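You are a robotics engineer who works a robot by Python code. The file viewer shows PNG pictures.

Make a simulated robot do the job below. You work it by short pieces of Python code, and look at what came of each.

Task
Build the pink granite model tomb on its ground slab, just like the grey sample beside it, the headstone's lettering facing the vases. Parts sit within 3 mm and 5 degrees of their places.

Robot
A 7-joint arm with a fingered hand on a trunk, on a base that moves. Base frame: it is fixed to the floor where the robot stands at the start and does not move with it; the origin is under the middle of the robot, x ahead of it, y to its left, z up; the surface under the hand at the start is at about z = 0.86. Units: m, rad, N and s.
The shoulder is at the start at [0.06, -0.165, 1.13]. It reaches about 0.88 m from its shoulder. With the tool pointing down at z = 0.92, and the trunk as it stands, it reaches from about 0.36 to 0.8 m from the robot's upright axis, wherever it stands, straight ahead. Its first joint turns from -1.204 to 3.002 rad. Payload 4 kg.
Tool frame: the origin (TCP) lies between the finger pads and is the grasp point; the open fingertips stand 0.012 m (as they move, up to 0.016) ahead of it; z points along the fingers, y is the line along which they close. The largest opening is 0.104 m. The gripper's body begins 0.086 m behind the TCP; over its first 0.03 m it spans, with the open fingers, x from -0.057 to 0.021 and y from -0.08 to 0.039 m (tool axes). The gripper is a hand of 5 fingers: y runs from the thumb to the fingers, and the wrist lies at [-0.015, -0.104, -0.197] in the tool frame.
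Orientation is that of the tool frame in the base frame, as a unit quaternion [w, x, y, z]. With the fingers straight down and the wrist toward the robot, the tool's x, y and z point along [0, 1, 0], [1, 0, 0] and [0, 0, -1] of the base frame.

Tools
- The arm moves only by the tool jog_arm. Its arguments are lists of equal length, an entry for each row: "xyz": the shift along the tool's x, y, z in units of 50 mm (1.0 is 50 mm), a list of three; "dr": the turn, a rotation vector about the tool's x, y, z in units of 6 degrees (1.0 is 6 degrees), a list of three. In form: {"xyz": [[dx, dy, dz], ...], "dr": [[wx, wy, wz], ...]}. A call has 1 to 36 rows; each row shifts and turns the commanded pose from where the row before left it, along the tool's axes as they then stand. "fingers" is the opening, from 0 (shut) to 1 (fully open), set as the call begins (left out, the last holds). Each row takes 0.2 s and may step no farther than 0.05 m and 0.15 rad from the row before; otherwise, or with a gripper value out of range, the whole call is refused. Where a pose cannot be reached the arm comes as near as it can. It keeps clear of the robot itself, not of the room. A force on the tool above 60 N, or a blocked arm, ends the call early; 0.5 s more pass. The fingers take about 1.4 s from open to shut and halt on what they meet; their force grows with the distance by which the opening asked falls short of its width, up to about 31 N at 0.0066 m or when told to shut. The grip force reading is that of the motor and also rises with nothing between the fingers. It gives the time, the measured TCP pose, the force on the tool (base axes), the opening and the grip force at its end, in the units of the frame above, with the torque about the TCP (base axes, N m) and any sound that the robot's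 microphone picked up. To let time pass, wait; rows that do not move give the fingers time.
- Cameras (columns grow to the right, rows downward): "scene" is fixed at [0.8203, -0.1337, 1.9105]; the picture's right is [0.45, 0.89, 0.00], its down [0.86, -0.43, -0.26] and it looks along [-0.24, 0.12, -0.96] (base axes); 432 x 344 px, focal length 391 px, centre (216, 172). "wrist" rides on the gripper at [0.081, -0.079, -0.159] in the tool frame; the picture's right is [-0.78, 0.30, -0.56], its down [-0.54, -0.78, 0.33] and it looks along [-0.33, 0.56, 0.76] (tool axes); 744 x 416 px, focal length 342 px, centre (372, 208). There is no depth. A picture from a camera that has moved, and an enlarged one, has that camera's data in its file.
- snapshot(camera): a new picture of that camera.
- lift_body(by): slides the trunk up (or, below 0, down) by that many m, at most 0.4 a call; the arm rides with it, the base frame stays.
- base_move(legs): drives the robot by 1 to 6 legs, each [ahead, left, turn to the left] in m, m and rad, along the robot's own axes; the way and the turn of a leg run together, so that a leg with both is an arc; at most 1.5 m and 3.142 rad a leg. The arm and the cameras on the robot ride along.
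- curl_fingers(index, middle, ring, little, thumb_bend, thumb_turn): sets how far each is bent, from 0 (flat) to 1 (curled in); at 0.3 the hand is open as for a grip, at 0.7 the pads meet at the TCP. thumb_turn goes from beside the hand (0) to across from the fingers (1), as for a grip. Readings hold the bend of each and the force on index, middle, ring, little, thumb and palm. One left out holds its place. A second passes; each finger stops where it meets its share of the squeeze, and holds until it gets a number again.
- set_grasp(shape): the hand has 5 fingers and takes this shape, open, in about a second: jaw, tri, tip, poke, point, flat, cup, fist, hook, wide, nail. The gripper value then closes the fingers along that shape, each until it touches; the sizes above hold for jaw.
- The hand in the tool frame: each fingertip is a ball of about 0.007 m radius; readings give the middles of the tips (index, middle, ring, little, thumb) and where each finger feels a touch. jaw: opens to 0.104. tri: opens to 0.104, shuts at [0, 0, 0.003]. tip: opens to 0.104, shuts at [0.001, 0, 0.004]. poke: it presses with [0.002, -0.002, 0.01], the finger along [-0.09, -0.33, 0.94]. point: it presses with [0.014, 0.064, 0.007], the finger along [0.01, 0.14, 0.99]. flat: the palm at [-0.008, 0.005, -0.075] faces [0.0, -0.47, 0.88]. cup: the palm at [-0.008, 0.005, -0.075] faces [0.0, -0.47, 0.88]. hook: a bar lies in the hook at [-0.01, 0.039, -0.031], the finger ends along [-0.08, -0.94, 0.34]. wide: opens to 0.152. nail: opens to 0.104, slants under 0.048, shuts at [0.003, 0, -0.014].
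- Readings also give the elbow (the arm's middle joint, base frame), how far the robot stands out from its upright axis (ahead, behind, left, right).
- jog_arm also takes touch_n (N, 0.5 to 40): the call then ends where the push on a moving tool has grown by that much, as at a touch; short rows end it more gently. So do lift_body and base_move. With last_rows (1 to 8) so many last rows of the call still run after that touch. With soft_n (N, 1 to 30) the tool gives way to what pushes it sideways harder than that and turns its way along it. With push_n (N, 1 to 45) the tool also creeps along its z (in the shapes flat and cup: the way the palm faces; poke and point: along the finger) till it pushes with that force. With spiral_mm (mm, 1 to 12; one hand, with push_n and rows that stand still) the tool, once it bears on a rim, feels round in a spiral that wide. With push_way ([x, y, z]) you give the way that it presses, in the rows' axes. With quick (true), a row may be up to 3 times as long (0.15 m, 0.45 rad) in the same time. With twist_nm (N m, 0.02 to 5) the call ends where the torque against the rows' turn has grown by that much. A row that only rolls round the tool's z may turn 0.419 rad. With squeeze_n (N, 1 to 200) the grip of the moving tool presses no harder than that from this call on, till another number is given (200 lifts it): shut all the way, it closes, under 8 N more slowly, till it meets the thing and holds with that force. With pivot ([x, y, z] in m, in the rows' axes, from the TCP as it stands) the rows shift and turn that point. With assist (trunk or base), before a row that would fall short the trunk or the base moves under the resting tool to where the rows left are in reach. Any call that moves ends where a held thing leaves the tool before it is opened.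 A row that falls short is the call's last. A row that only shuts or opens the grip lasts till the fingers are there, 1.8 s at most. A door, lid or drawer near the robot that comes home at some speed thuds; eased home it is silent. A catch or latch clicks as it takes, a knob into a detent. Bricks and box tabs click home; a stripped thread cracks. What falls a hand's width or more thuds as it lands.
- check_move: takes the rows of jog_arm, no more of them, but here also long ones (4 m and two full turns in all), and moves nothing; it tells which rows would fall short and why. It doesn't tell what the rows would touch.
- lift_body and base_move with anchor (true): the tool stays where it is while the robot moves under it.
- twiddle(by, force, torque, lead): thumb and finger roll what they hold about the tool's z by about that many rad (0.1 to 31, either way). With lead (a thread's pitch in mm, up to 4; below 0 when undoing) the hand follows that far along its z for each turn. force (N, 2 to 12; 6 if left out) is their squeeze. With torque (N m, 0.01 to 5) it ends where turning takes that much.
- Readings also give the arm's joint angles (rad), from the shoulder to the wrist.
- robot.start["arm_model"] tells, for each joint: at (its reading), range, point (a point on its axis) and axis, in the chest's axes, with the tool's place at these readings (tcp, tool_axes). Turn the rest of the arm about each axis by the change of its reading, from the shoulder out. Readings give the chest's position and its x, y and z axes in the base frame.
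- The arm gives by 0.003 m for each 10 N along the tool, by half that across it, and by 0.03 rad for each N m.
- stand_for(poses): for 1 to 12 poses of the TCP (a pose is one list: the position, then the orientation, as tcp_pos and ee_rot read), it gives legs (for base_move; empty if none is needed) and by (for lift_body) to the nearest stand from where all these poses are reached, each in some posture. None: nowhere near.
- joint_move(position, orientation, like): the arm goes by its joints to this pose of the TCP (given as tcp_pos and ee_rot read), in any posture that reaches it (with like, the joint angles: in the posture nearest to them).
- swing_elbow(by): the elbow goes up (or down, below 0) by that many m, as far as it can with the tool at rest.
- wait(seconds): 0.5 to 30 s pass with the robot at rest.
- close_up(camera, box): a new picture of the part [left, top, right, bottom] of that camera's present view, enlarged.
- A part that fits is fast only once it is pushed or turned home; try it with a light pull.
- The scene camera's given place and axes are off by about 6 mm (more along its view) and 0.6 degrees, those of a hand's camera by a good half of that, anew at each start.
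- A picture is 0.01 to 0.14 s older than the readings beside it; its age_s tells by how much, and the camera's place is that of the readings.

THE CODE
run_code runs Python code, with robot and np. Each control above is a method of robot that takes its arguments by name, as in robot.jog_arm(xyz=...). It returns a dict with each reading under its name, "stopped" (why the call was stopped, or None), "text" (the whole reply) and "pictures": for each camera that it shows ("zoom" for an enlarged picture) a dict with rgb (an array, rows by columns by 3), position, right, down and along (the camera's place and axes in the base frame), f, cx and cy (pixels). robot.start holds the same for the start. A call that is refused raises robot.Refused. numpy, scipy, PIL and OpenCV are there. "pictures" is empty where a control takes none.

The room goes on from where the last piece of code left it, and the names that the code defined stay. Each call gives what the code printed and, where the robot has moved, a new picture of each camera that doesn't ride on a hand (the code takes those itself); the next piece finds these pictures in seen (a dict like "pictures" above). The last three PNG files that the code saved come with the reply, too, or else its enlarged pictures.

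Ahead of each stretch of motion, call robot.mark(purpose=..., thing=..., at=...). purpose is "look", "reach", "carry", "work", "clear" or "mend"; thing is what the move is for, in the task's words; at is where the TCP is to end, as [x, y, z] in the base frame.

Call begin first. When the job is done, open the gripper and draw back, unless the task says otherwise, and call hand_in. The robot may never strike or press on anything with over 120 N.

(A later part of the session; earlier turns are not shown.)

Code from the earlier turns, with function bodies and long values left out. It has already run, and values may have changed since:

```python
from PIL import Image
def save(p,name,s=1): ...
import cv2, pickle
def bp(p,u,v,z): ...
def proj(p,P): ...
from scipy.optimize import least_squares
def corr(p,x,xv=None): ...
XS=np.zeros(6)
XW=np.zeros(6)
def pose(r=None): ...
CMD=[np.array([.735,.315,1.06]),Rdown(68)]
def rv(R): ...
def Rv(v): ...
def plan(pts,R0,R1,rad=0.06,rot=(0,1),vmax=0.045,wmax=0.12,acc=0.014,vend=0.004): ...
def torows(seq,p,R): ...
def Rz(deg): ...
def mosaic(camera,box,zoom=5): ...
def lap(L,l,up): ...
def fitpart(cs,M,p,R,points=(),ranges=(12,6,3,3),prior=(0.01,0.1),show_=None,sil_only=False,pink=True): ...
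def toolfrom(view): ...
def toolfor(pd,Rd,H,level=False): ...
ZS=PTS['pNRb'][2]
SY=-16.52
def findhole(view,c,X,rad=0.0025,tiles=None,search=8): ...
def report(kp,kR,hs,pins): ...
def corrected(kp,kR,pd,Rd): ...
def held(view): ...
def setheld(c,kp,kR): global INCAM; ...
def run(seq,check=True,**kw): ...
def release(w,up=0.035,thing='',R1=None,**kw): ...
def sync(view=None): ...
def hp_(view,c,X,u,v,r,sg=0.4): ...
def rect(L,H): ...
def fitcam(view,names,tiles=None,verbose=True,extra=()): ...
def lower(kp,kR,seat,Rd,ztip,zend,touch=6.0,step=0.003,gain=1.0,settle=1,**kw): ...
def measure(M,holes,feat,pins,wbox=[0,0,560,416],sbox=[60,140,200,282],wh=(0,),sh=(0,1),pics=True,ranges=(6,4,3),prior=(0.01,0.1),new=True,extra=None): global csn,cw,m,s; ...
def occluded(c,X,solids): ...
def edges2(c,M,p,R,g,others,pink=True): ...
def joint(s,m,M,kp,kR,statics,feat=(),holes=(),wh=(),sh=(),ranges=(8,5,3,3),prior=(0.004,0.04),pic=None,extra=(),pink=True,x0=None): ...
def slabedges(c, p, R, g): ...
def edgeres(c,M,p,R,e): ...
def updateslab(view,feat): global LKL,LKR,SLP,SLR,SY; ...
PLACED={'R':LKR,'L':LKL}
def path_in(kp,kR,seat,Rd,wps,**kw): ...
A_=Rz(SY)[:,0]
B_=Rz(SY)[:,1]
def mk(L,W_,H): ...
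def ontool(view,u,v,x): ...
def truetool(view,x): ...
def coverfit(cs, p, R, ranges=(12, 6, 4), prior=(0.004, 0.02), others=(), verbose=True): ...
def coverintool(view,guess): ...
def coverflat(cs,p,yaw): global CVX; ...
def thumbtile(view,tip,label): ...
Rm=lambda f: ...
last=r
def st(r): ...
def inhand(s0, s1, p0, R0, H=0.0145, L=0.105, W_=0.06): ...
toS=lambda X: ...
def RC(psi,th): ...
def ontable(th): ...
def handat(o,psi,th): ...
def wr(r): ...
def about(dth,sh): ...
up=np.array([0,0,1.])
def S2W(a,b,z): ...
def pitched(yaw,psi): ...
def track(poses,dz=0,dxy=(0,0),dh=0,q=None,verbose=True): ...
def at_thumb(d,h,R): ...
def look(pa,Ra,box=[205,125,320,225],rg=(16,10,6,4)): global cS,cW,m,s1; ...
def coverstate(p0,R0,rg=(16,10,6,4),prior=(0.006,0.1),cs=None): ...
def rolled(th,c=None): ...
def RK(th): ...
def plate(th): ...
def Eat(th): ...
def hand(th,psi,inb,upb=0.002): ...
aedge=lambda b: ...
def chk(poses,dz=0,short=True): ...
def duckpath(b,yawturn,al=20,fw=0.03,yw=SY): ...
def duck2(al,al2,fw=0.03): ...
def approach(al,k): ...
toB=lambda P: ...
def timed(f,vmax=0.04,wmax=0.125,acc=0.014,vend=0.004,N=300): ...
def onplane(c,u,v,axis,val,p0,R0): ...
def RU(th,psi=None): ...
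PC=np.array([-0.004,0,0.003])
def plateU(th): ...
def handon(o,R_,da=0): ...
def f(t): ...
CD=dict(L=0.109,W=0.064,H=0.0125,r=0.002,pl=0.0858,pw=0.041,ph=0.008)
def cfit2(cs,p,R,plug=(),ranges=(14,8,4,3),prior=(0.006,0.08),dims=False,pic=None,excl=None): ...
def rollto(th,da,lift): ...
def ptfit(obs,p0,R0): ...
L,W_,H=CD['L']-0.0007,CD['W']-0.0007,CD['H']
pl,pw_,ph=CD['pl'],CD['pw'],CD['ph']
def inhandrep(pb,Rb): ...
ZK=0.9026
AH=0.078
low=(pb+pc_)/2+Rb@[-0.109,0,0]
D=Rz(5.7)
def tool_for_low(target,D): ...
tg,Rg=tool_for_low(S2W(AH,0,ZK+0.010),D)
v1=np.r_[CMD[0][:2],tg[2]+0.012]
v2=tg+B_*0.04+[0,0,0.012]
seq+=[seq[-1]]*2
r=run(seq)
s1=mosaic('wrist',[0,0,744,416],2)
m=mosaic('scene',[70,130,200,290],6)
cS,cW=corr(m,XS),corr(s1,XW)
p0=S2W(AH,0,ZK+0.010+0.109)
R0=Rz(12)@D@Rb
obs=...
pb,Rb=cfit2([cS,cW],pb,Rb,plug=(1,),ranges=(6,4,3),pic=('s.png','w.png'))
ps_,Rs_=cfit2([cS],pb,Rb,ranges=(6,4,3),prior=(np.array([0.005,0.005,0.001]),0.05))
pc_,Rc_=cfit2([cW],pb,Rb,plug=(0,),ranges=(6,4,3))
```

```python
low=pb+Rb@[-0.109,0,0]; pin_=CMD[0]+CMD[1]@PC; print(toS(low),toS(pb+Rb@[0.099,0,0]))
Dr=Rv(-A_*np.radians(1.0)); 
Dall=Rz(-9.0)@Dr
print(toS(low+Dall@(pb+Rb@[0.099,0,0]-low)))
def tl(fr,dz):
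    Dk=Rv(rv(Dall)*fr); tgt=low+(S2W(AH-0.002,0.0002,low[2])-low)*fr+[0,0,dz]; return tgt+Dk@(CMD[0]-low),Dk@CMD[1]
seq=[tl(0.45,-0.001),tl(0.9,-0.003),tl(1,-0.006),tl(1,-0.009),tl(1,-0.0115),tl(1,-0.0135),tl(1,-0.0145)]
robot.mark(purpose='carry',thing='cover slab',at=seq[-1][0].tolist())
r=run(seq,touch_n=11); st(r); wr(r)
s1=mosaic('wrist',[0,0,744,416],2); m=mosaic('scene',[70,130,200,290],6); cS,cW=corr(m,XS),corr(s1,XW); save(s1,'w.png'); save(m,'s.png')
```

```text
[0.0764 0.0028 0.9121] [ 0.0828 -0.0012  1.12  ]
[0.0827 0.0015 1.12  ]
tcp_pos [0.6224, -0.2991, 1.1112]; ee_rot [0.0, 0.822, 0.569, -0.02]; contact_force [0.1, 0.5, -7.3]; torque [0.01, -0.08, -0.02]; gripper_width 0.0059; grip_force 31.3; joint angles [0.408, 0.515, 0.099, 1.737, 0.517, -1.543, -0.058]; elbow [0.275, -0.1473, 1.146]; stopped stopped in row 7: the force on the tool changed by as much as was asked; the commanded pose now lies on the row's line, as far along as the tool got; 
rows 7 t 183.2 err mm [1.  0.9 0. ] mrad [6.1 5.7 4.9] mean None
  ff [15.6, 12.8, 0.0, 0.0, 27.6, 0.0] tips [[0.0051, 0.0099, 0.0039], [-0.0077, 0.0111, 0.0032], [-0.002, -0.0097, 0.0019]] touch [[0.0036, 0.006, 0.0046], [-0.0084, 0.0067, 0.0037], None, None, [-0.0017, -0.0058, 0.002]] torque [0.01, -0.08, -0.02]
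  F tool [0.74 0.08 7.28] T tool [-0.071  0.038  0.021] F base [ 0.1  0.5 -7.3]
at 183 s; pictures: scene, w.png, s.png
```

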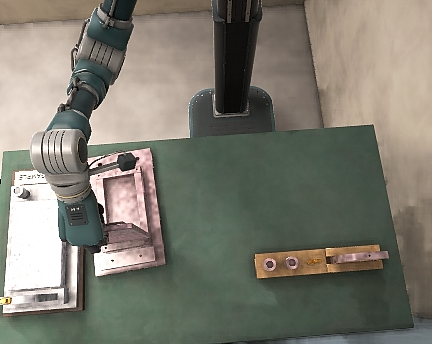

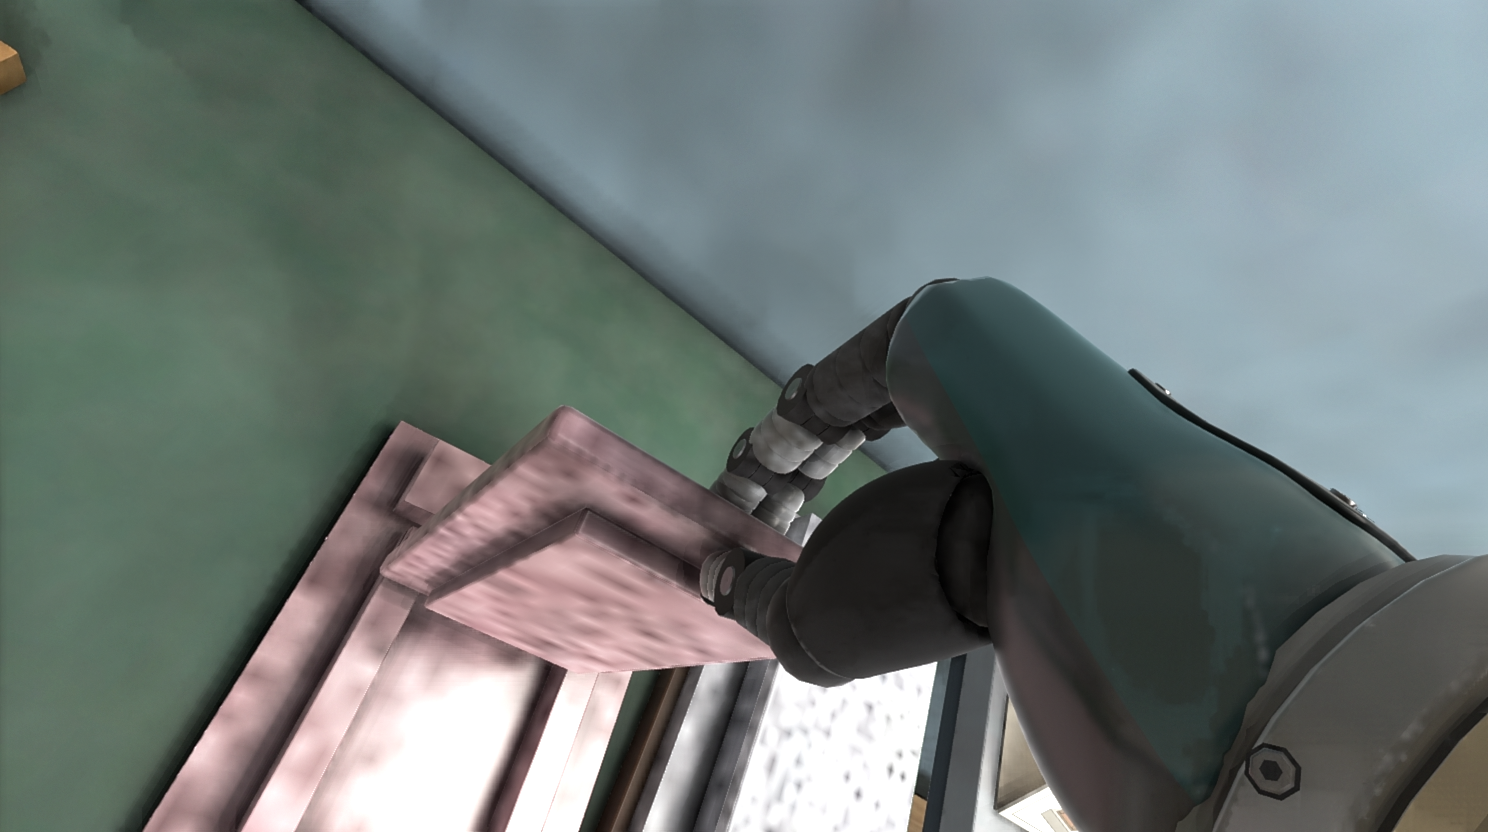

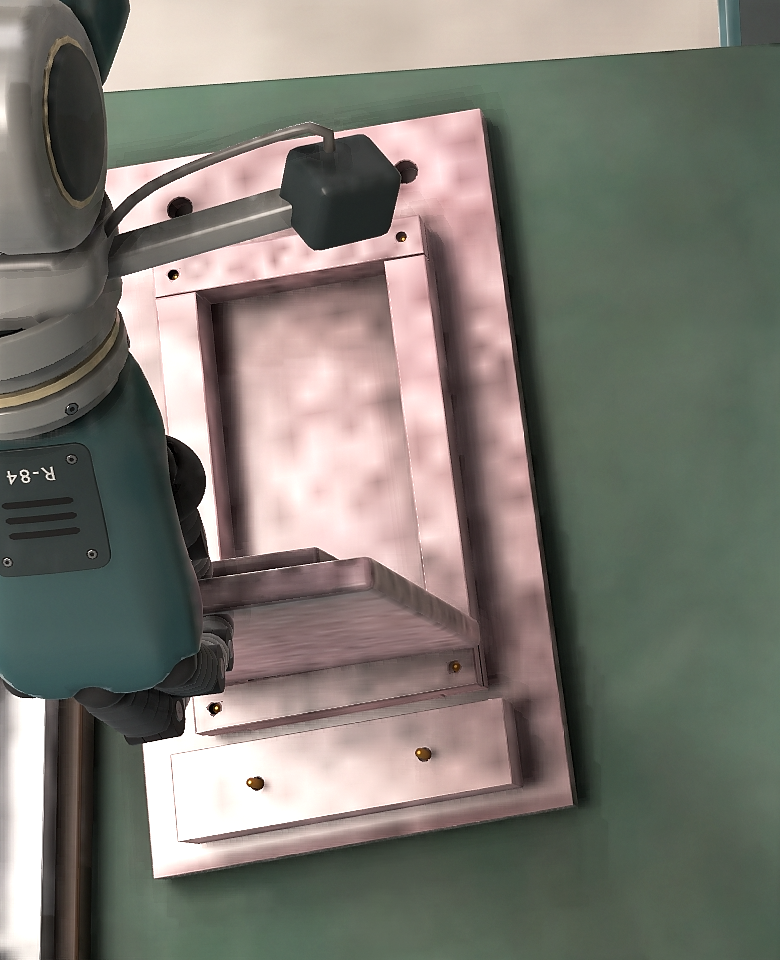

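```python
p0=S2W(AH,0,ZK+0.109); R0=Rz(-4)@Dall@Rb
obs=[(cW,[L,-W_,H-0.0007],563,405),(cW,[-L,-W_,0.0007],380,571),(cW,[pl,-pw_,0],587,507),(cW,[-pl,-pw_,-ph],425,605),(cW,[-pl,pw_,-ph],575,673),(cS,[L,-W_,0.0007],368,558),(cS,[-L,-W_,H],477,644),(cS,[pl,-pw_,-ph],319,547)]
pb,Rb=ptfit(obs,p0,R0)
pb,Rb=cfit2([cS,cW],pb,Rb,plug=(1,),ranges=(6,4,3),pic=('s.png','w.png')); inhandrep(pb,Rb)
ps_,Rs_=cfit2([cS],pb,Rb,ranges=(6,4,3),prior=(np.array([0.005,0.005,0.001]),0.05)); inhandrep(ps_,Rs_)
# frame edges in both views
for nm,c in(('scene',cS),('wrist',cW)):
    for k in('L','R'):
        M,p_,R_=PLACED[k]; print(k,toS(p_).round(4),end=' ')
    print()
print([toS(bp(cS,u,v,ZK)).round(4) for u,v in((385,262),(405,420),(422,560),(197,294),(208,420),(219,540),(425,256),(462,560))])
print([toS(bp(cW,u,v,ZK)).round(4) for u,v in((408,613),(305,800),(372,597),(245,825),(566,675),(512,800),(598,675),(545,810))])
```

```text
pt res [ 0.1 -2.5 -2.9  2.4 -2.4  1.3 -2.1  0.5  3.8  1.7 -0.3 -1.4  1.3  5.  -3.7  1.6]
  n 88 [0.25 1.11]  n 112 [0.78 2.02]  n 162 [0.64 1.71]
 cover S [ 0.0787 -0.0011  1.0118] ypr [-179.95  -88.78  178.61] sd [0.07 0.07 0.22 1.18 0.77 1.67] 
tips in cover [[97.5, -7.0, 17.1], [98.6, 5.8, 17.8], [99.7, -0.8, -2.8]] low corners [array([0.0779, 0.0628, 0.9028]), array([ 0.0749, -0.0651,  0.9029])]
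heading of lower edge - (SY+90) -1.34 roll -0.03 theta 91.22
  n 89 [0.14 0.58]
 cover S [ 0.0787 -0.0031  1.0118] ypr [-162.2   -88.4   162.22] sd [0.25 0.3  1.   1.9  1.57 3.98] 
tips in cover [[97.6, -7.7, 16.8], [98.6, 5.1, 17.1], [99.7, -2.0, -3.3]] low corners [array([0.0758, 0.0599, 0.9023]), array([ 0.0758, -0.068 ,  0.9034])]
heading of lower edge - (SY+90) 0.03 roll -0.49 theta 91.53
L [-0.0003  0.0511  0.8786] R [-0.0005 -0.0512  0.8786] 
L [-0.0003  0.0511  0.8786] R [-0.0005 -0.0512  0.8786] 
[array([-0.0858,  0.0422,  0.9026]), array([-0.0131,  0.0426,  0.9026]), array([0.0491, 0.0427, 0.9026]), array([-0.0855, -0.0418,  0.9026]), array([-0.0278, -0.0423,  0.9026]), array([ 0.0256, -0.0425,  0.9026]), array([-0.0855,  0.06  ,  0.9026]), array([0.052 , 0.0597, 0.9026])]
[array([0.0682, 0.0414, 0.9026]), array([-0.0124,  0.0429,  0.9026]), array([0.069 , 0.0591, 0.9026]), array([-0.0252,  0.0587,  0.9026]), array([ 0.0681, -0.0441,  0.9026]), array([ 0.0083, -0.0413,  0.9026]), array([ 0.0739, -0.0611,  0.9026]), array([ 0.0082, -0.0591,  0.9026])]
at 183 s; pictures: s.png, w.png
```

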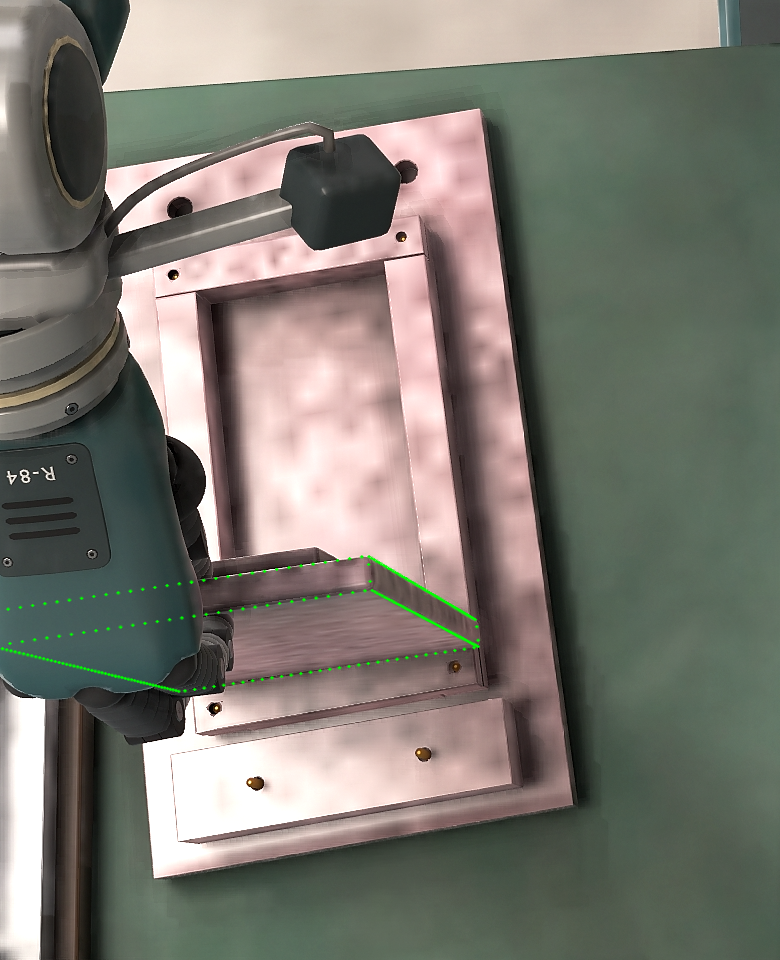

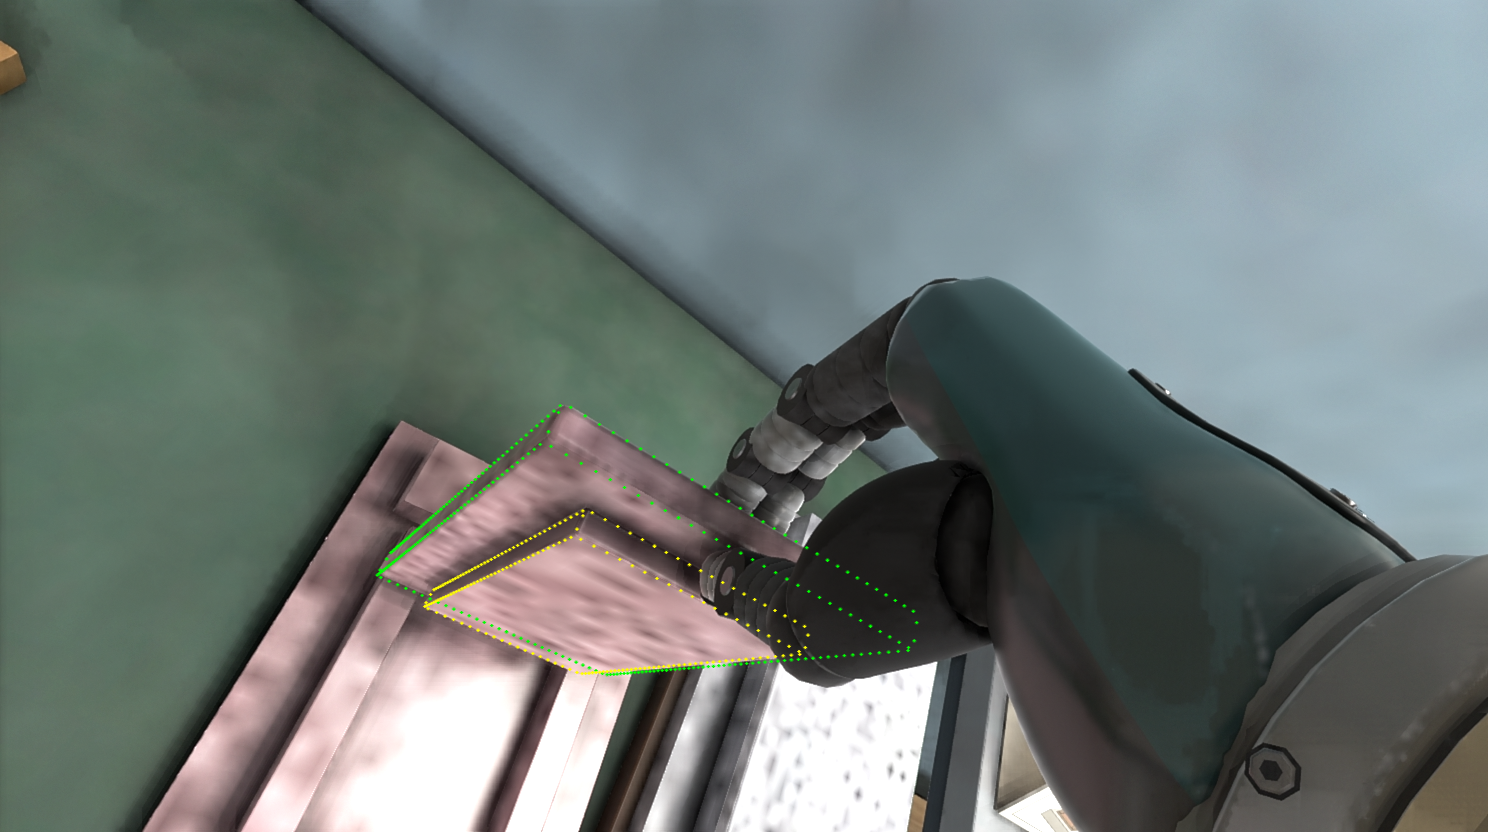

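```python
zw=mosaic('wrist',[110,200,340,416],5); zs=mosaic('scene',[130,215,160,255],6)
def camto(view,edges,x0=None,rg=(14,8,5),pic=None,prior=(0.0012,0.002),thr=2.5):
    # edges: list of (P0,P1) in the slab frame; fit the camera offset
    x=np.zeros(6) if x0 is None else x0; im=cv2.GaussianBlur(view['rgb'].astype(np.float32),(0,0),1.5)
    for g in rg:
        c=corr(view,XW,x); E=[]
        for j,(a,b) in enumerate(edges):
            A0,B0=S2W(*a),S2W(*b)
            for t in np.linspace(0,1,14):
                X=A0+(B0-A0)*t; uv=proj(c,X); tv=proj(c,X+(B0-A0)*1e-3)-uv; tv/=np.linalg.norm(tv); n=np.array([-tv[1],tv[0]])
                if not(g+8<uv[0]<im.shape[1]-g-8 and g+8<uv[1]<im.shape[0]-g-8): continue
                tt=np.arange(-g-3,g+3.01,0.5); Q=uv+tt[None,:,None]*n+np.arange(-6,7,2)[:,None,None]*tv
                pr=cv2.remap(im,Q[...,0].astype(np.float32),Q[...,1].astype(np.float32),cv2.INTER_LINEAR).mean(0); gg=np.linalg.norm(np.gradient(pr,0.5,axis=0),axis=1)
                k=np.argmax(gg[6:-6])+6
                if gg[k]>thr and 6<k<len(tt)-7: E.append((j,X,uv+n*tt[k],n))
        def f(x):
            c=corr(view,XW,x); return np.r_[x[:3]/prior[0],x[3:]/prior[1],[(proj(c,X)-uv)@n/2.5 for j,X,uv,n in E]]
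        sol=least_squares(f,x,x_scale=0.001,loss='cauchy'); x=sol.x
    rr=sol.fun[6:]*2.5; J=np.array([e[0] for e in E]); print('cam',(x*1000).round(2),[(int((J==j).sum()),round(float(np.median(rr[J==j])),1)) if (J==j).any() else None for j in range(len(edges))])
    return x
ed=[((-0.02,0.0421,ZK),(0.062,0.0421,ZK)),((-0.02,0.0601,ZK),(0.062,0.0601,ZK)),((0.0,-0.0422,ZK),(0.06,-0.0422,ZK)),((0.0,-0.0602,ZK),(0.06,-0.0602,ZK)),((0.0,0.09,ZS),(0.15,0.09,ZS)),((0.0,-0.09,ZS),(0.07,-0.09,ZS)),((0.115,0.07,0.9086),(0.147,0.07,0.9086))]
xv=camto(zw,ed); cZ=corr(zw,XW,xv); cW=corr(s1,XW,xv)
pc_,Rc_=cfit2([cW],pb,Rb,plug=(0,),ranges=(6,4,3)); inhandrep(pc_,Rc_)
pb,Rb=cfit2([cS,cZ],pc_,Rc_,plug=(1,),ranges=(10,6,4),pic=(None,'z.png')); inhandrep(pb,Rb)
im=np.array(Image.open('z.png'))
for a,b in ed: cv2.line(im,*[tuple(np.round(proj(cZ,S2W(*x))*16).astype(int)) for x in(a,b)],(0,255,255),1,cv2.LINE_AA,4)
Image.fromarray(im).save('z.png'); save(zs,'z2.png',4)
```

```text
cam [ 0.18  1.31  0.31 -1.94  0.3   0.16] [(14, 2.4), (14, -0.8), (14, -2.5), (13, 2.0), (12, 0.7), (13, 0.2), (8, -1.6)]
  n 117 [0.42 1.35]  n 147 [0.58 1.22]
 cover S [ 0.0792 -0.0003  1.0097] ypr [ 176.09  -88.52 -177.26] sd [0.12 0.19 0.65 1.82 1.08 2.02] 
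tips in cover [[99.6, -6.3, 16.2], [100.7, 6.5, 16.8], [101.8, -0.2, -3.7]] low corners [array([0.0777, 0.0639, 0.9009]), array([ 0.0751, -0.0641,  0.9007])]
heading of lower edge - (SY+90) -1.16 roll 0.07 theta 91.48
  n 89 [0.56 2.13]  n 59 [0.3  2.09]  n 122 [0.34 0.86]
 cover S [0.0788 0.0002 1.0106] ypr [-175.4   -88.68  173.63] sd [0.05 0.08 0.21 0.63 0.5  1.09] 
tips in cover [[98.7, -5.6, 16.9], [99.8, 7.2, 17.6], [100.9, 0.7, -2.9]] low corners [array([0.0782, 0.064 , 0.9015]), array([ 0.0743, -0.064 ,  0.9018])]
heading of lower edge - (SY+90) -1.77 roll -0.15 theta 91.31
at 183 s; pictures: z.png, z2.png
```

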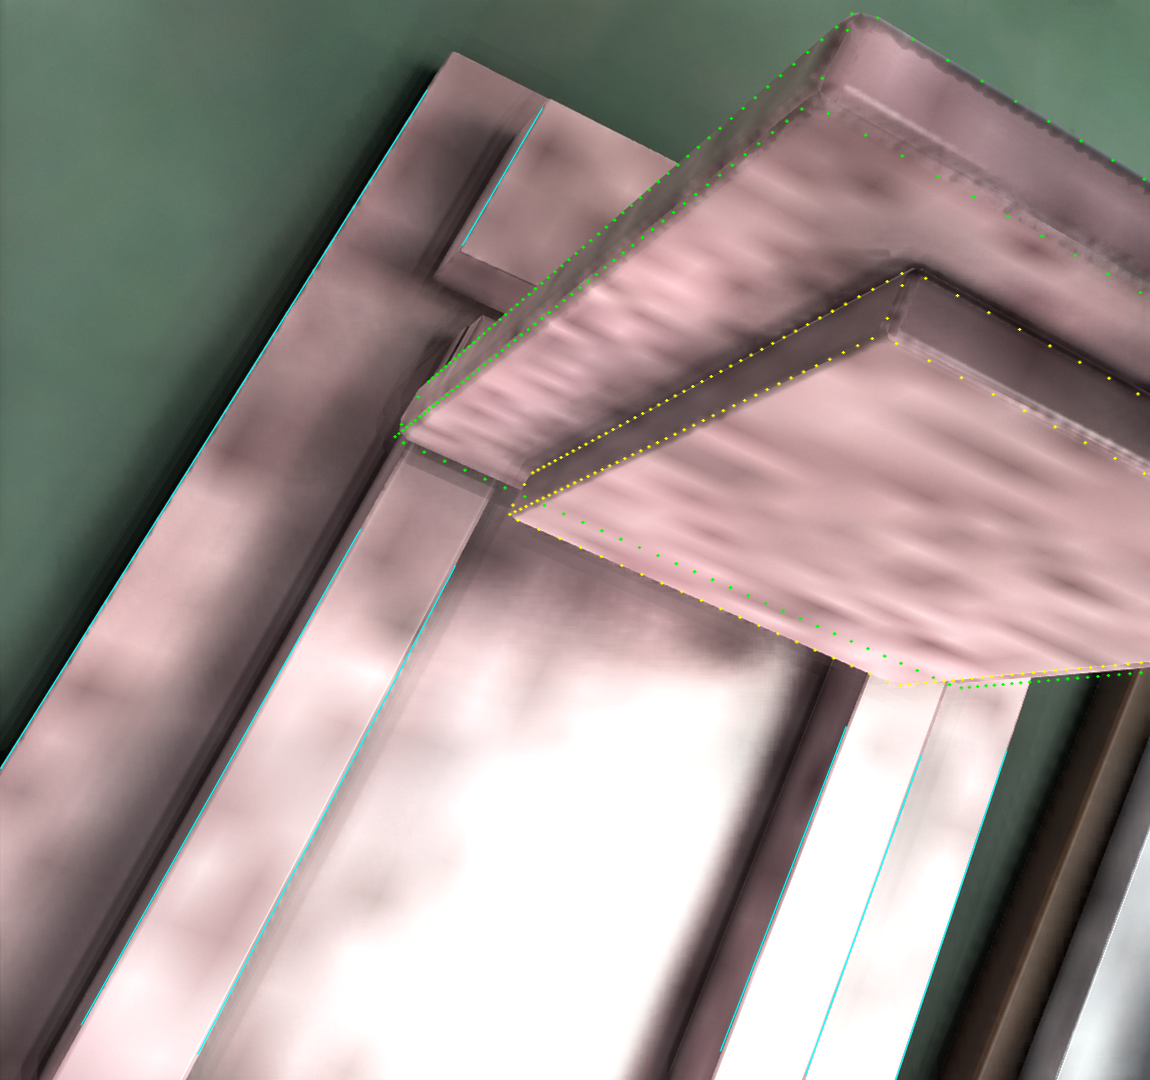

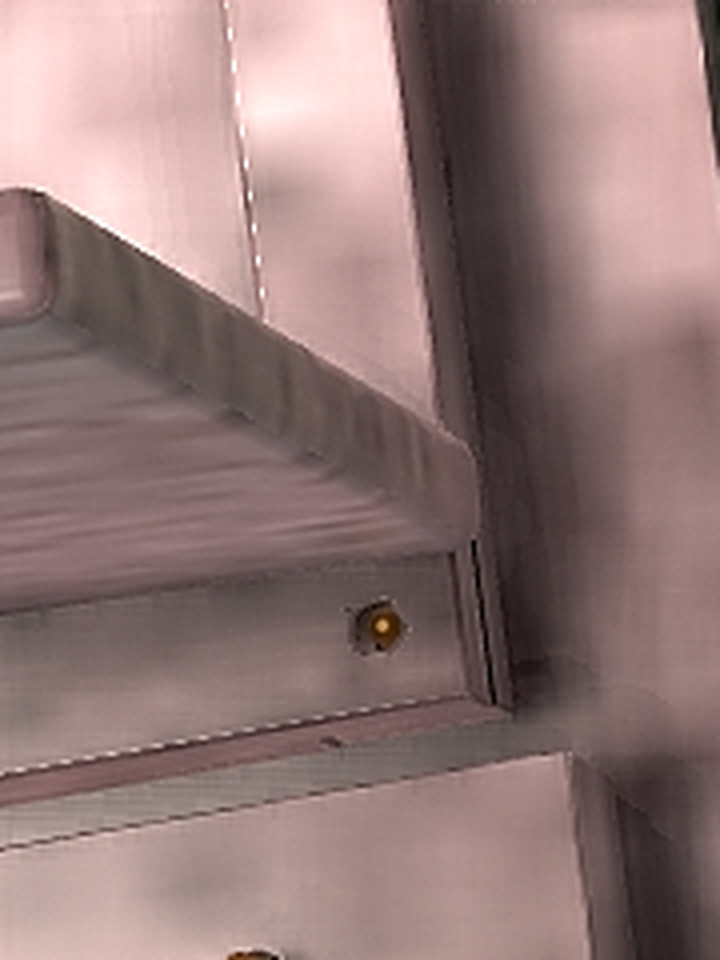

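```python
th0=91.35; hinge=S2W(0.0763,0,ZK-0.002); P0,R0=CMD[0].copy(),CMD[1].copy(); PC=np.array([-0.002,0,0.003]); pin0=P0+R0@PC
print(toS(pin0),np.linalg.norm(pin0-hinge))
def lay(th,al,inb,db=0.0):
    D=Rv(-B_*np.radians(th0-th)); v=D@(pin0-hinge); v=v*(1-inb/np.linalg.norm(v)); Rh=D@R0@Rv([np.radians(al),0,0]); return hinge+v+B_*db-Rh@PC,Rh
alf=lambda th: 9*np.clip((60-th)/57,0,1)
def f(t):
    th=th0+(24-th0)*t; return lay(th,alf(th),0.0024*min(1,t*12))
seq=timed(f,vmax=0.028,wmax=0.10,acc=0.005,vend=0.003)
rest=[lay(th,alf(th),0.0024) for th in(18,12,7,2.8)]; rest+=[(rest[-1][0]-A_*0.03,rest[-1][1]),(rest[-1][0]+A_*0.03+up*0.005,rest[-1][1])]
print([toS(p_).round(3).tolist() for p_,R_ in seq[::3]+rest]); print((Rz(-SY)@rest[-1][1]).round(3))
xyz,dr=torows(seq+rest,*CMD); t=robot.check_move(xyz=xyz,dr=dr)['text']; print(len(seq),t[:300])
if t.startswith('every'):
    robot.mark(purpose='carry',thing='cover slab',at=seq[-1][0].tolist())
    r=run(seq); st(r); wr(r)
    s1=mosaic('wrist',[0,0,744,416],2); m=mosaic('scene',[70,130,200,290],6); cS,cW=corr(m,XS),corr(s1,XW); save(s1,'w.png'); save(m,'s.png')
```

```text
[ 0.087  -0.0021  1.1083] 0.20796423973407602
[[0.083, -0.0, 1.111], [0.052, -0.0, 1.108], [-0.003, -0.0, 1.093], [-0.06, -0.0, 1.059], [-0.099, -0.0, 1.013], [-0.112, -0.0, 0.991], [-0.12, -0.0, 0.971], [-0.126, -0.0, 0.95], [-0.13, -0.0, 0.932], [-0.132, -0.0, 0.917], [-0.162, -0.0, 0.917], [-0.102, -0.0, 0.922]]
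[[ 0.038  0.196  0.98 ]
 [ 0.997 -0.077 -0.024]
 [ 0.071  0.978 -0.198]]
16 every row is in reach
fingertips at the last pose, as now bent (base frame): [[0.448, -0.242, 0.931], [0.443, -0.254, 0.932], [0.371, -0.247, 0.929], [0.363, -0.257, 0.929], [0.441, -0.245, 0.912]]
tcp_pos [0.4282, -0.2414, 0.9908]; ee_rot [0.403, 0.717, 0.478, 0.307]; contact_force [-2.7, -0.2, -4.3]; torque [0.0, -0.07, -0.08]; gripper_width 0.0056; grip_force 31.0; joint angles [-0.426, -0.038, 0.731, 1.663, 2.238, -0.873, -1.974]; elbow [0.0988, 0.1075, 1.094]; stopped None; 
rows 16 t 186.7 err mm [-2.8  1.2 -0.2] mrad [ 1.3 -4.8 -8.4] mean None
  ff [14.1, 11.6, 0.0, 0.1, 31.0, 0.0] tips [[0.0113, 0.0076, 0.0032], [-0.0074, 0.0102, 0.002], [-0.0013, -0.0112, 0.0028]] touch [[0.0114, 0.0047, 0.0042], [-0.008, 0.0062, 0.0027], None, None, [-0.0003, -0.0071, 0.0023]] torque [0.0, -0.07, -0.08]
  F tool [-1.38 -4.89 -0.08] T tool [-0.07  -0.055  0.059] F base [-2.7 -0.2 -4.3]
at 190 s; pictures: scene, w.png, s.png
```

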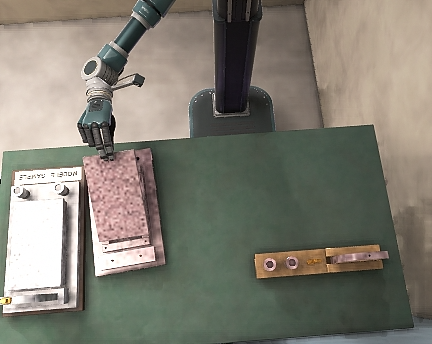

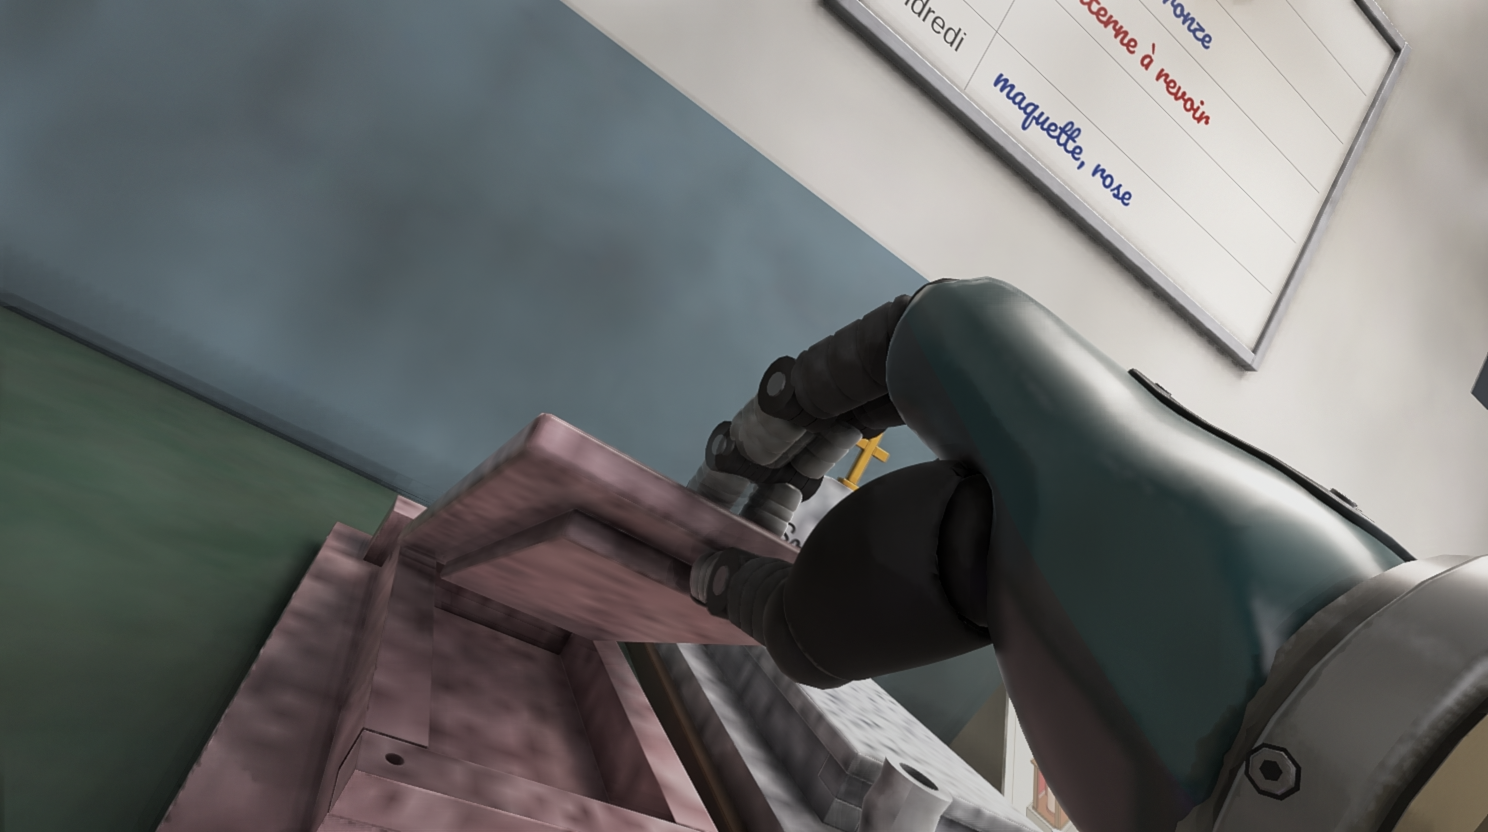

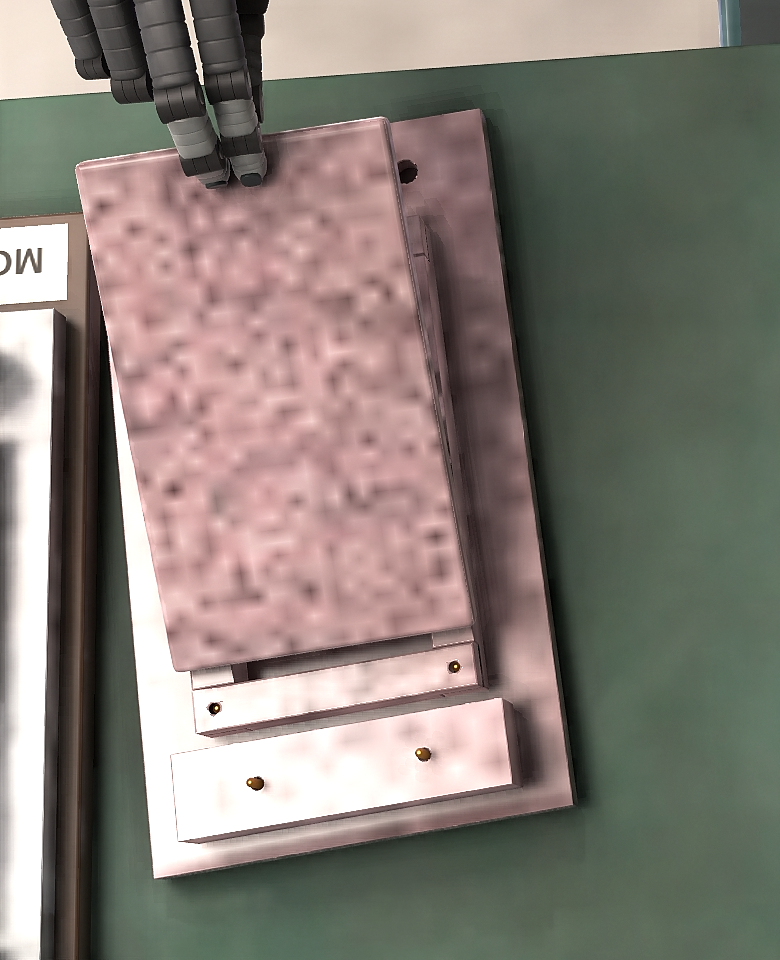

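```python
def laid(th,ah=0.0763,yaw=0,b=0):
    R_=RU(th,SY+180+yaw); return S2W(ah,b,ZK)-R_@[-0.1085,0,0],R_
def rep2(pb,Rb):
    print('  plug corners (head L,R; foot L,R)',[(toS(pb+Rb@[x,y,-CD['ph']])*1000-[0,0,ZK*1000]).round(1).tolist() for x in(-CD['pl'],CD['pl']) for y in(-CD['pw'],CD['pw'])])
    print('  plate ends',[(toS(pb+Rb@[x,0,0])*1000-[0,0,ZK*1000]).round(1).tolist() for x in(-0.109,0.109)])
ed=[((-0.08,0.0421,ZK),(0.03,0.0421,ZK)),((-0.08,0.0601,ZK),(0.05,0.0601,ZK)),((-0.08,-0.0422,ZK),(0.02,-0.0422,ZK)),((-0.08,-0.0602,ZK),(0.0,-0.0602,ZK)),((-0.08,0.09,ZS),(0.14,0.09,ZS)),((-0.087,0.04,ZK),(-0.087,-0.04,ZK)),((-0.105,0.055,ZK),(-0.105,0.01,ZK)),((0.115,0.07,0.9086),(0.147,0.07,0.9086))]
zw=mosaic('wrist',[100,190,420,416],4)
xv=camto(zw,ed,rg=(20,10,5),thr=1.2); cZ=corr(zw,XW,xv)
pb,Rb=cfit2([cS],*laid(24),ranges=(12,6,4),prior=(np.array([0.005,0.005,0.002]),0.03)); rep2(pb,Rb)
pb,Rb=cfit2([cS,cZ],pb,Rb,plug=(1,),ranges=(14,8,5),pic=(None,'z.png')); rep2(pb,Rb); inhandrep(pb,Rb)
im=np.array(Image.open('z.png'))
for a,b in ed: cv2.line(im,*[tuple(np.round(proj(cZ,S2W(*x))*16).astype(int)) for x in(a,b)],(0,255,255),1,cv2.LINE_AA,4)
Image.fromarray(np.clip(im.astype(float)*1.5,0,255).astype(np.uint8)).save('z.png')
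```

```text
cam [ 2.72  0.55  0.75 -3.89 -0.4   0.8 ] [(12, -0.3), (13, 0.5), (14, -0.0), (14, 0.2), (13, 1.0), (14, -0.0), (14, -0.1), (14, -0.5)]
  n 150 [0.38 0.87]
 cover S [-0.0242 -0.0013  0.9414] ypr [ -0.39 -22.61  -6.2 ] sd [0.43 0.18 1.21 5.93 6.5  3.54] 
  plug corners (head L,R; foot L,R) [[53.9, 39.8, 2.6], [50.0, -41.7, -5.6], [-104.5, 40.8, 68.6], [-108.4, -40.7, 60.4]]
  plate ends [[76.4, -2.0, -3.1], [-124.8, -0.7, 80.7]]
  n 150 [0.42 1.06]  n 34 [1.59 3.05]  n 56 [2.21 3.5 ]
 cover S [-0.0241 -0.0012  0.9419] ypr [ -0.25 -22.31  -6.42] sd [0.12 0.06 0.1  2.06 1.29 1.23] 
  plug corners (head L,R; foot L,R) [[54.2, 40.1, 3.6], [50.4, -41.4, -4.9], [-104.6, 40.8, 68.7], [-108.4, -40.7, 60.2]]
  plate ends [[76.8, -1.7, -2.1], [-124.9, -0.8, 80.7]]
tips in cover [[98.6, -14.0, 19.3], [100.2, 4.6, 22.7], [101.7, -0.8, 1.1]] low corners [array([0.0798, 0.0619, 0.9071]), array([ 0.0738, -0.0653,  0.8939])]
heading of lower edge - (SY+90) -2.7 roll 5.94 theta 22.44
at 190 s; pictures: z.png
```

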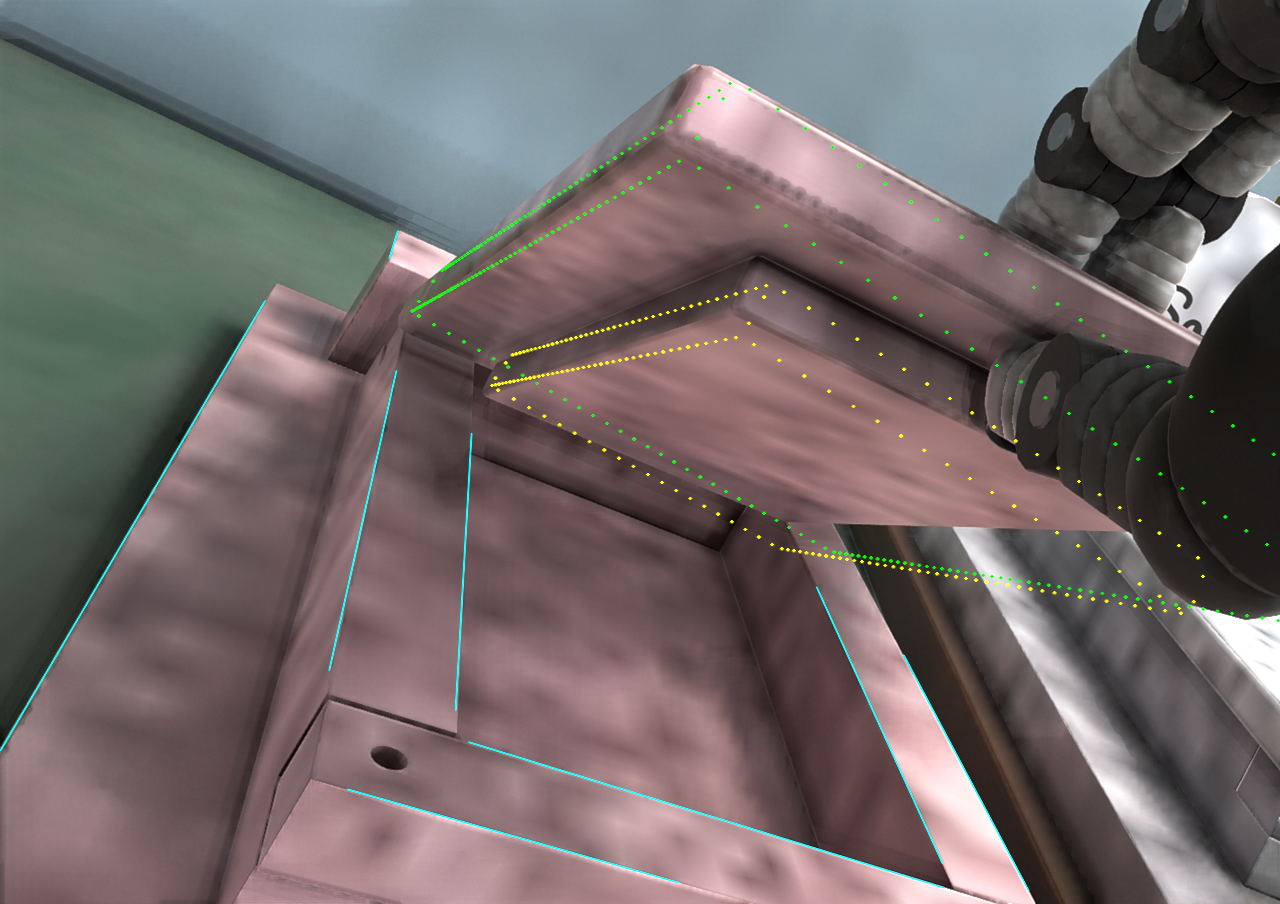

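```python
obs=[(cZ,[L,-W_,H-0.0007],697,65),(cZ,[-L,-W_,0.0007],401,326),(cZ,[pl,-pw_,0],758,256),(cZ,[-pl,-pw_,-ph],484,394),(cZ,[pl,-pw_,-ph],735,308),(cS,[L,-W_,H-0.0007],386,117),(cS,[L,W_,H-0.0007],76,164),(cS,[-L,W_,H],175,670),(cS,[-L,-W_,H],470,627)]
pb,Rb=ptfit(obs,*laid(24)); rep2(pb,Rb)
pb,Rb=cfit2([cZ],pb,Rb,plug=(0,),ranges=(8,5,4),prior=(0.002,0.01)); rep2(pb,Rb)
pb,Rb=cfit2([cS,cZ],pb,Rb,plug=(1,),ranges=(4,3),prior=(0.002,0.01),pic=('s.png','z.png')); rep2(pb,Rb); inhandrep(pb,Rb)
```

```text
pt res [ 0.9 -5.3 -2.9  1.2 -0.5  1.4  2.1 -2.  -2.1  4.5 -1.8  0.8 -2.5 -0.6 -4.2  3.1  1.6 -0.9]
  plug corners (head L,R; foot L,R) [[53.3, 40.2, 2.1], [52.1, -41.8, 2.7], [-103.9, 43.1, 70.9], [-105.1, -38.9, 71.5]]
  plate ends [[77.1, -1.2, 0.4], [-122.5, 2.5, 87.9]]
  n 73 [1.9  3.35]  n 151 [0.78 1.61]
 cover S [-0.0196  0.0004  0.9452] ypr [ -0.94 -24.07  -0.13] sd [0.61 0.38 0.17 2.24 0.62 1.25] 
  plug corners (head L,R; foot L,R) [[56.2, 40.2, 0.4], [54.7, -41.8, 0.2], [-100.5, 42.8, 70.4], [-101.9, -39.2, 70.2]]
  plate ends [[79.9, -1.2, -1.9], [-119.1, 2.1, 87.1]]
  n 132 [0.77 1.67]  n 35 [0.94 2.74]  n 151 [0.37 1.14]
 cover S [-0.0199  0.0008  0.9452] ypr [ -0.77 -24.06   0.01] sd [0.11 0.07 0.05 0.96 0.52 0.86] 
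  plug corners (head L,R; foot L,R) [[55.7, 40.8, 0.4], [54.6, -41.2, 0.4], [-101.0, 42.9, 70.3], [-102.1, -39.1, 70.3]]
  plate ends [[79.6, -0.6, -1.8], [-119.5, 2.1, 87.1]]
tips in cover [[101.7, -8.9, 12.9], [103.2, 9.9, 14.2], [104.1, 2.2, -6.6]] low corners [array([0.0805, 0.0634, 0.9008]), array([ 0.0787, -0.0646,  0.9008])]
heading of lower edge - (SY+90) -0.77 roll -0.01 theta 24.06
at 190 s; pictures: s.png, z.png
```

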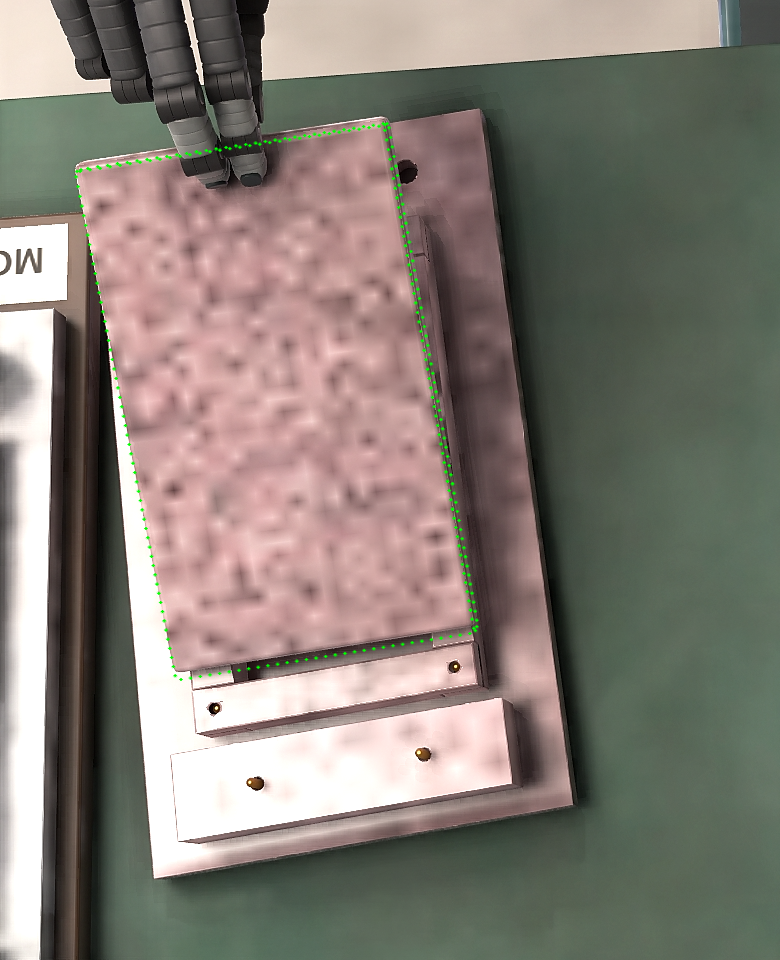

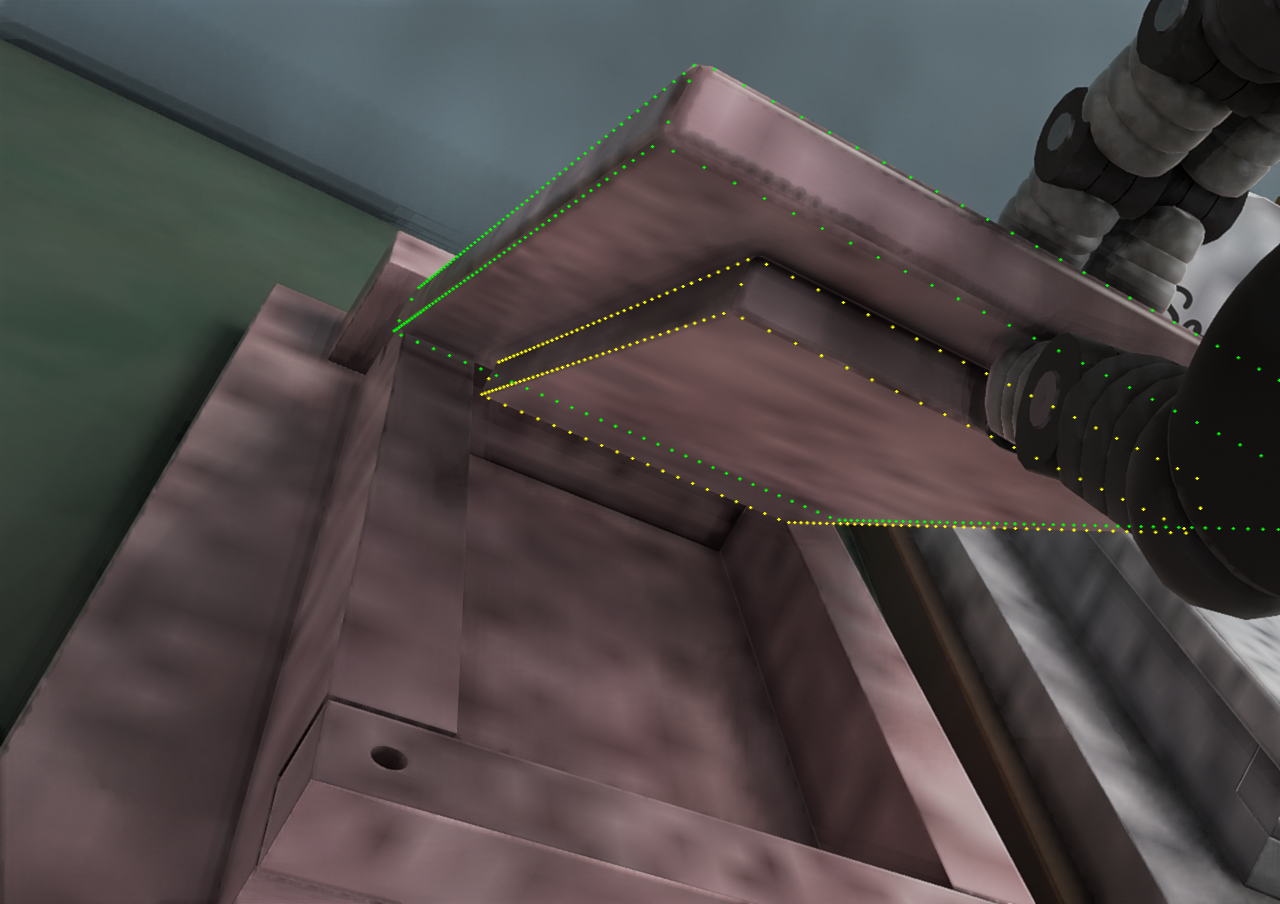

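```python
def f(t):
    th=24+(4.2-24)*t; return lay(th,alf(th),0.0024,-0.0021*np.clip((20-th)/10,0,1))
seq=timed(f,vmax=0.012,wmax=0.10,acc=0.004,vend=0.003)+[lay(th,9,0.0024,-0.0021) for th in(3.5,2.9,2.4)]
robot.mark(purpose='carry',thing='cover slab',at=seq[-1][0].tolist())
r=run(seq+[seq[-1]]*2,touch_n=8); st(r); wr(r)
s1=mosaic('wrist',[0,0,744,416],2); m=mosaic('scene',[70,130,200,290],6); cS,cW=corr(m,XS),corr(s1,XW); save(s1,'w.png'); save(m,'s.png')
zw=mosaic('wrist',[150,180,450,416],4); Image.fromarray(np.clip(zw['rgb'].astype(float)*1.5,0,255).astype(np.uint8)).save('z.png')
```

```text
tcp_pos [0.4109, -0.2362, 0.9187]; ee_rot [0.5, 0.641, 0.432, 0.391]; contact_force [1.3, 0.8, 0.0]; torque [-0.22, -0.11, 0.04]; gripper_width 0.0065; grip_force 31.3; joint angles [-0.183, 0.042, 0.829, 0.956, 2.496, -1.471, -2.368]; elbow [0.1588, 0.0528, 1.0735]; stopped None; 
rows 13 t 194.0 err mm [-0.3  2.7  3. ] mrad [-0.8  3.4  3.1] mean [0.85, 1.85, -0.66]
  ff [14.1, 14.6, 0.1, 0.1, 29.0, 0.0] tips [[0.0079, 0.0099, 0.0033], [-0.0114, 0.011, 0.0043], [-0.0001, -0.0098, 0.0012]] touch [[0.0081, 0.0057, 0.0038], [-0.013, 0.0067, 0.0056], None, None, [-0.0006, -0.0055, 0.0016]] torque [-0.22, -0.11, 0.04]
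  F tool [ 1.97 -0.74  0.36] T tool [-0.172  0.017 -0.18 ] F base [ 0.85  1.85 -0.66]
at 194 s; pictures: scene, w.png, s.png, z.png
```

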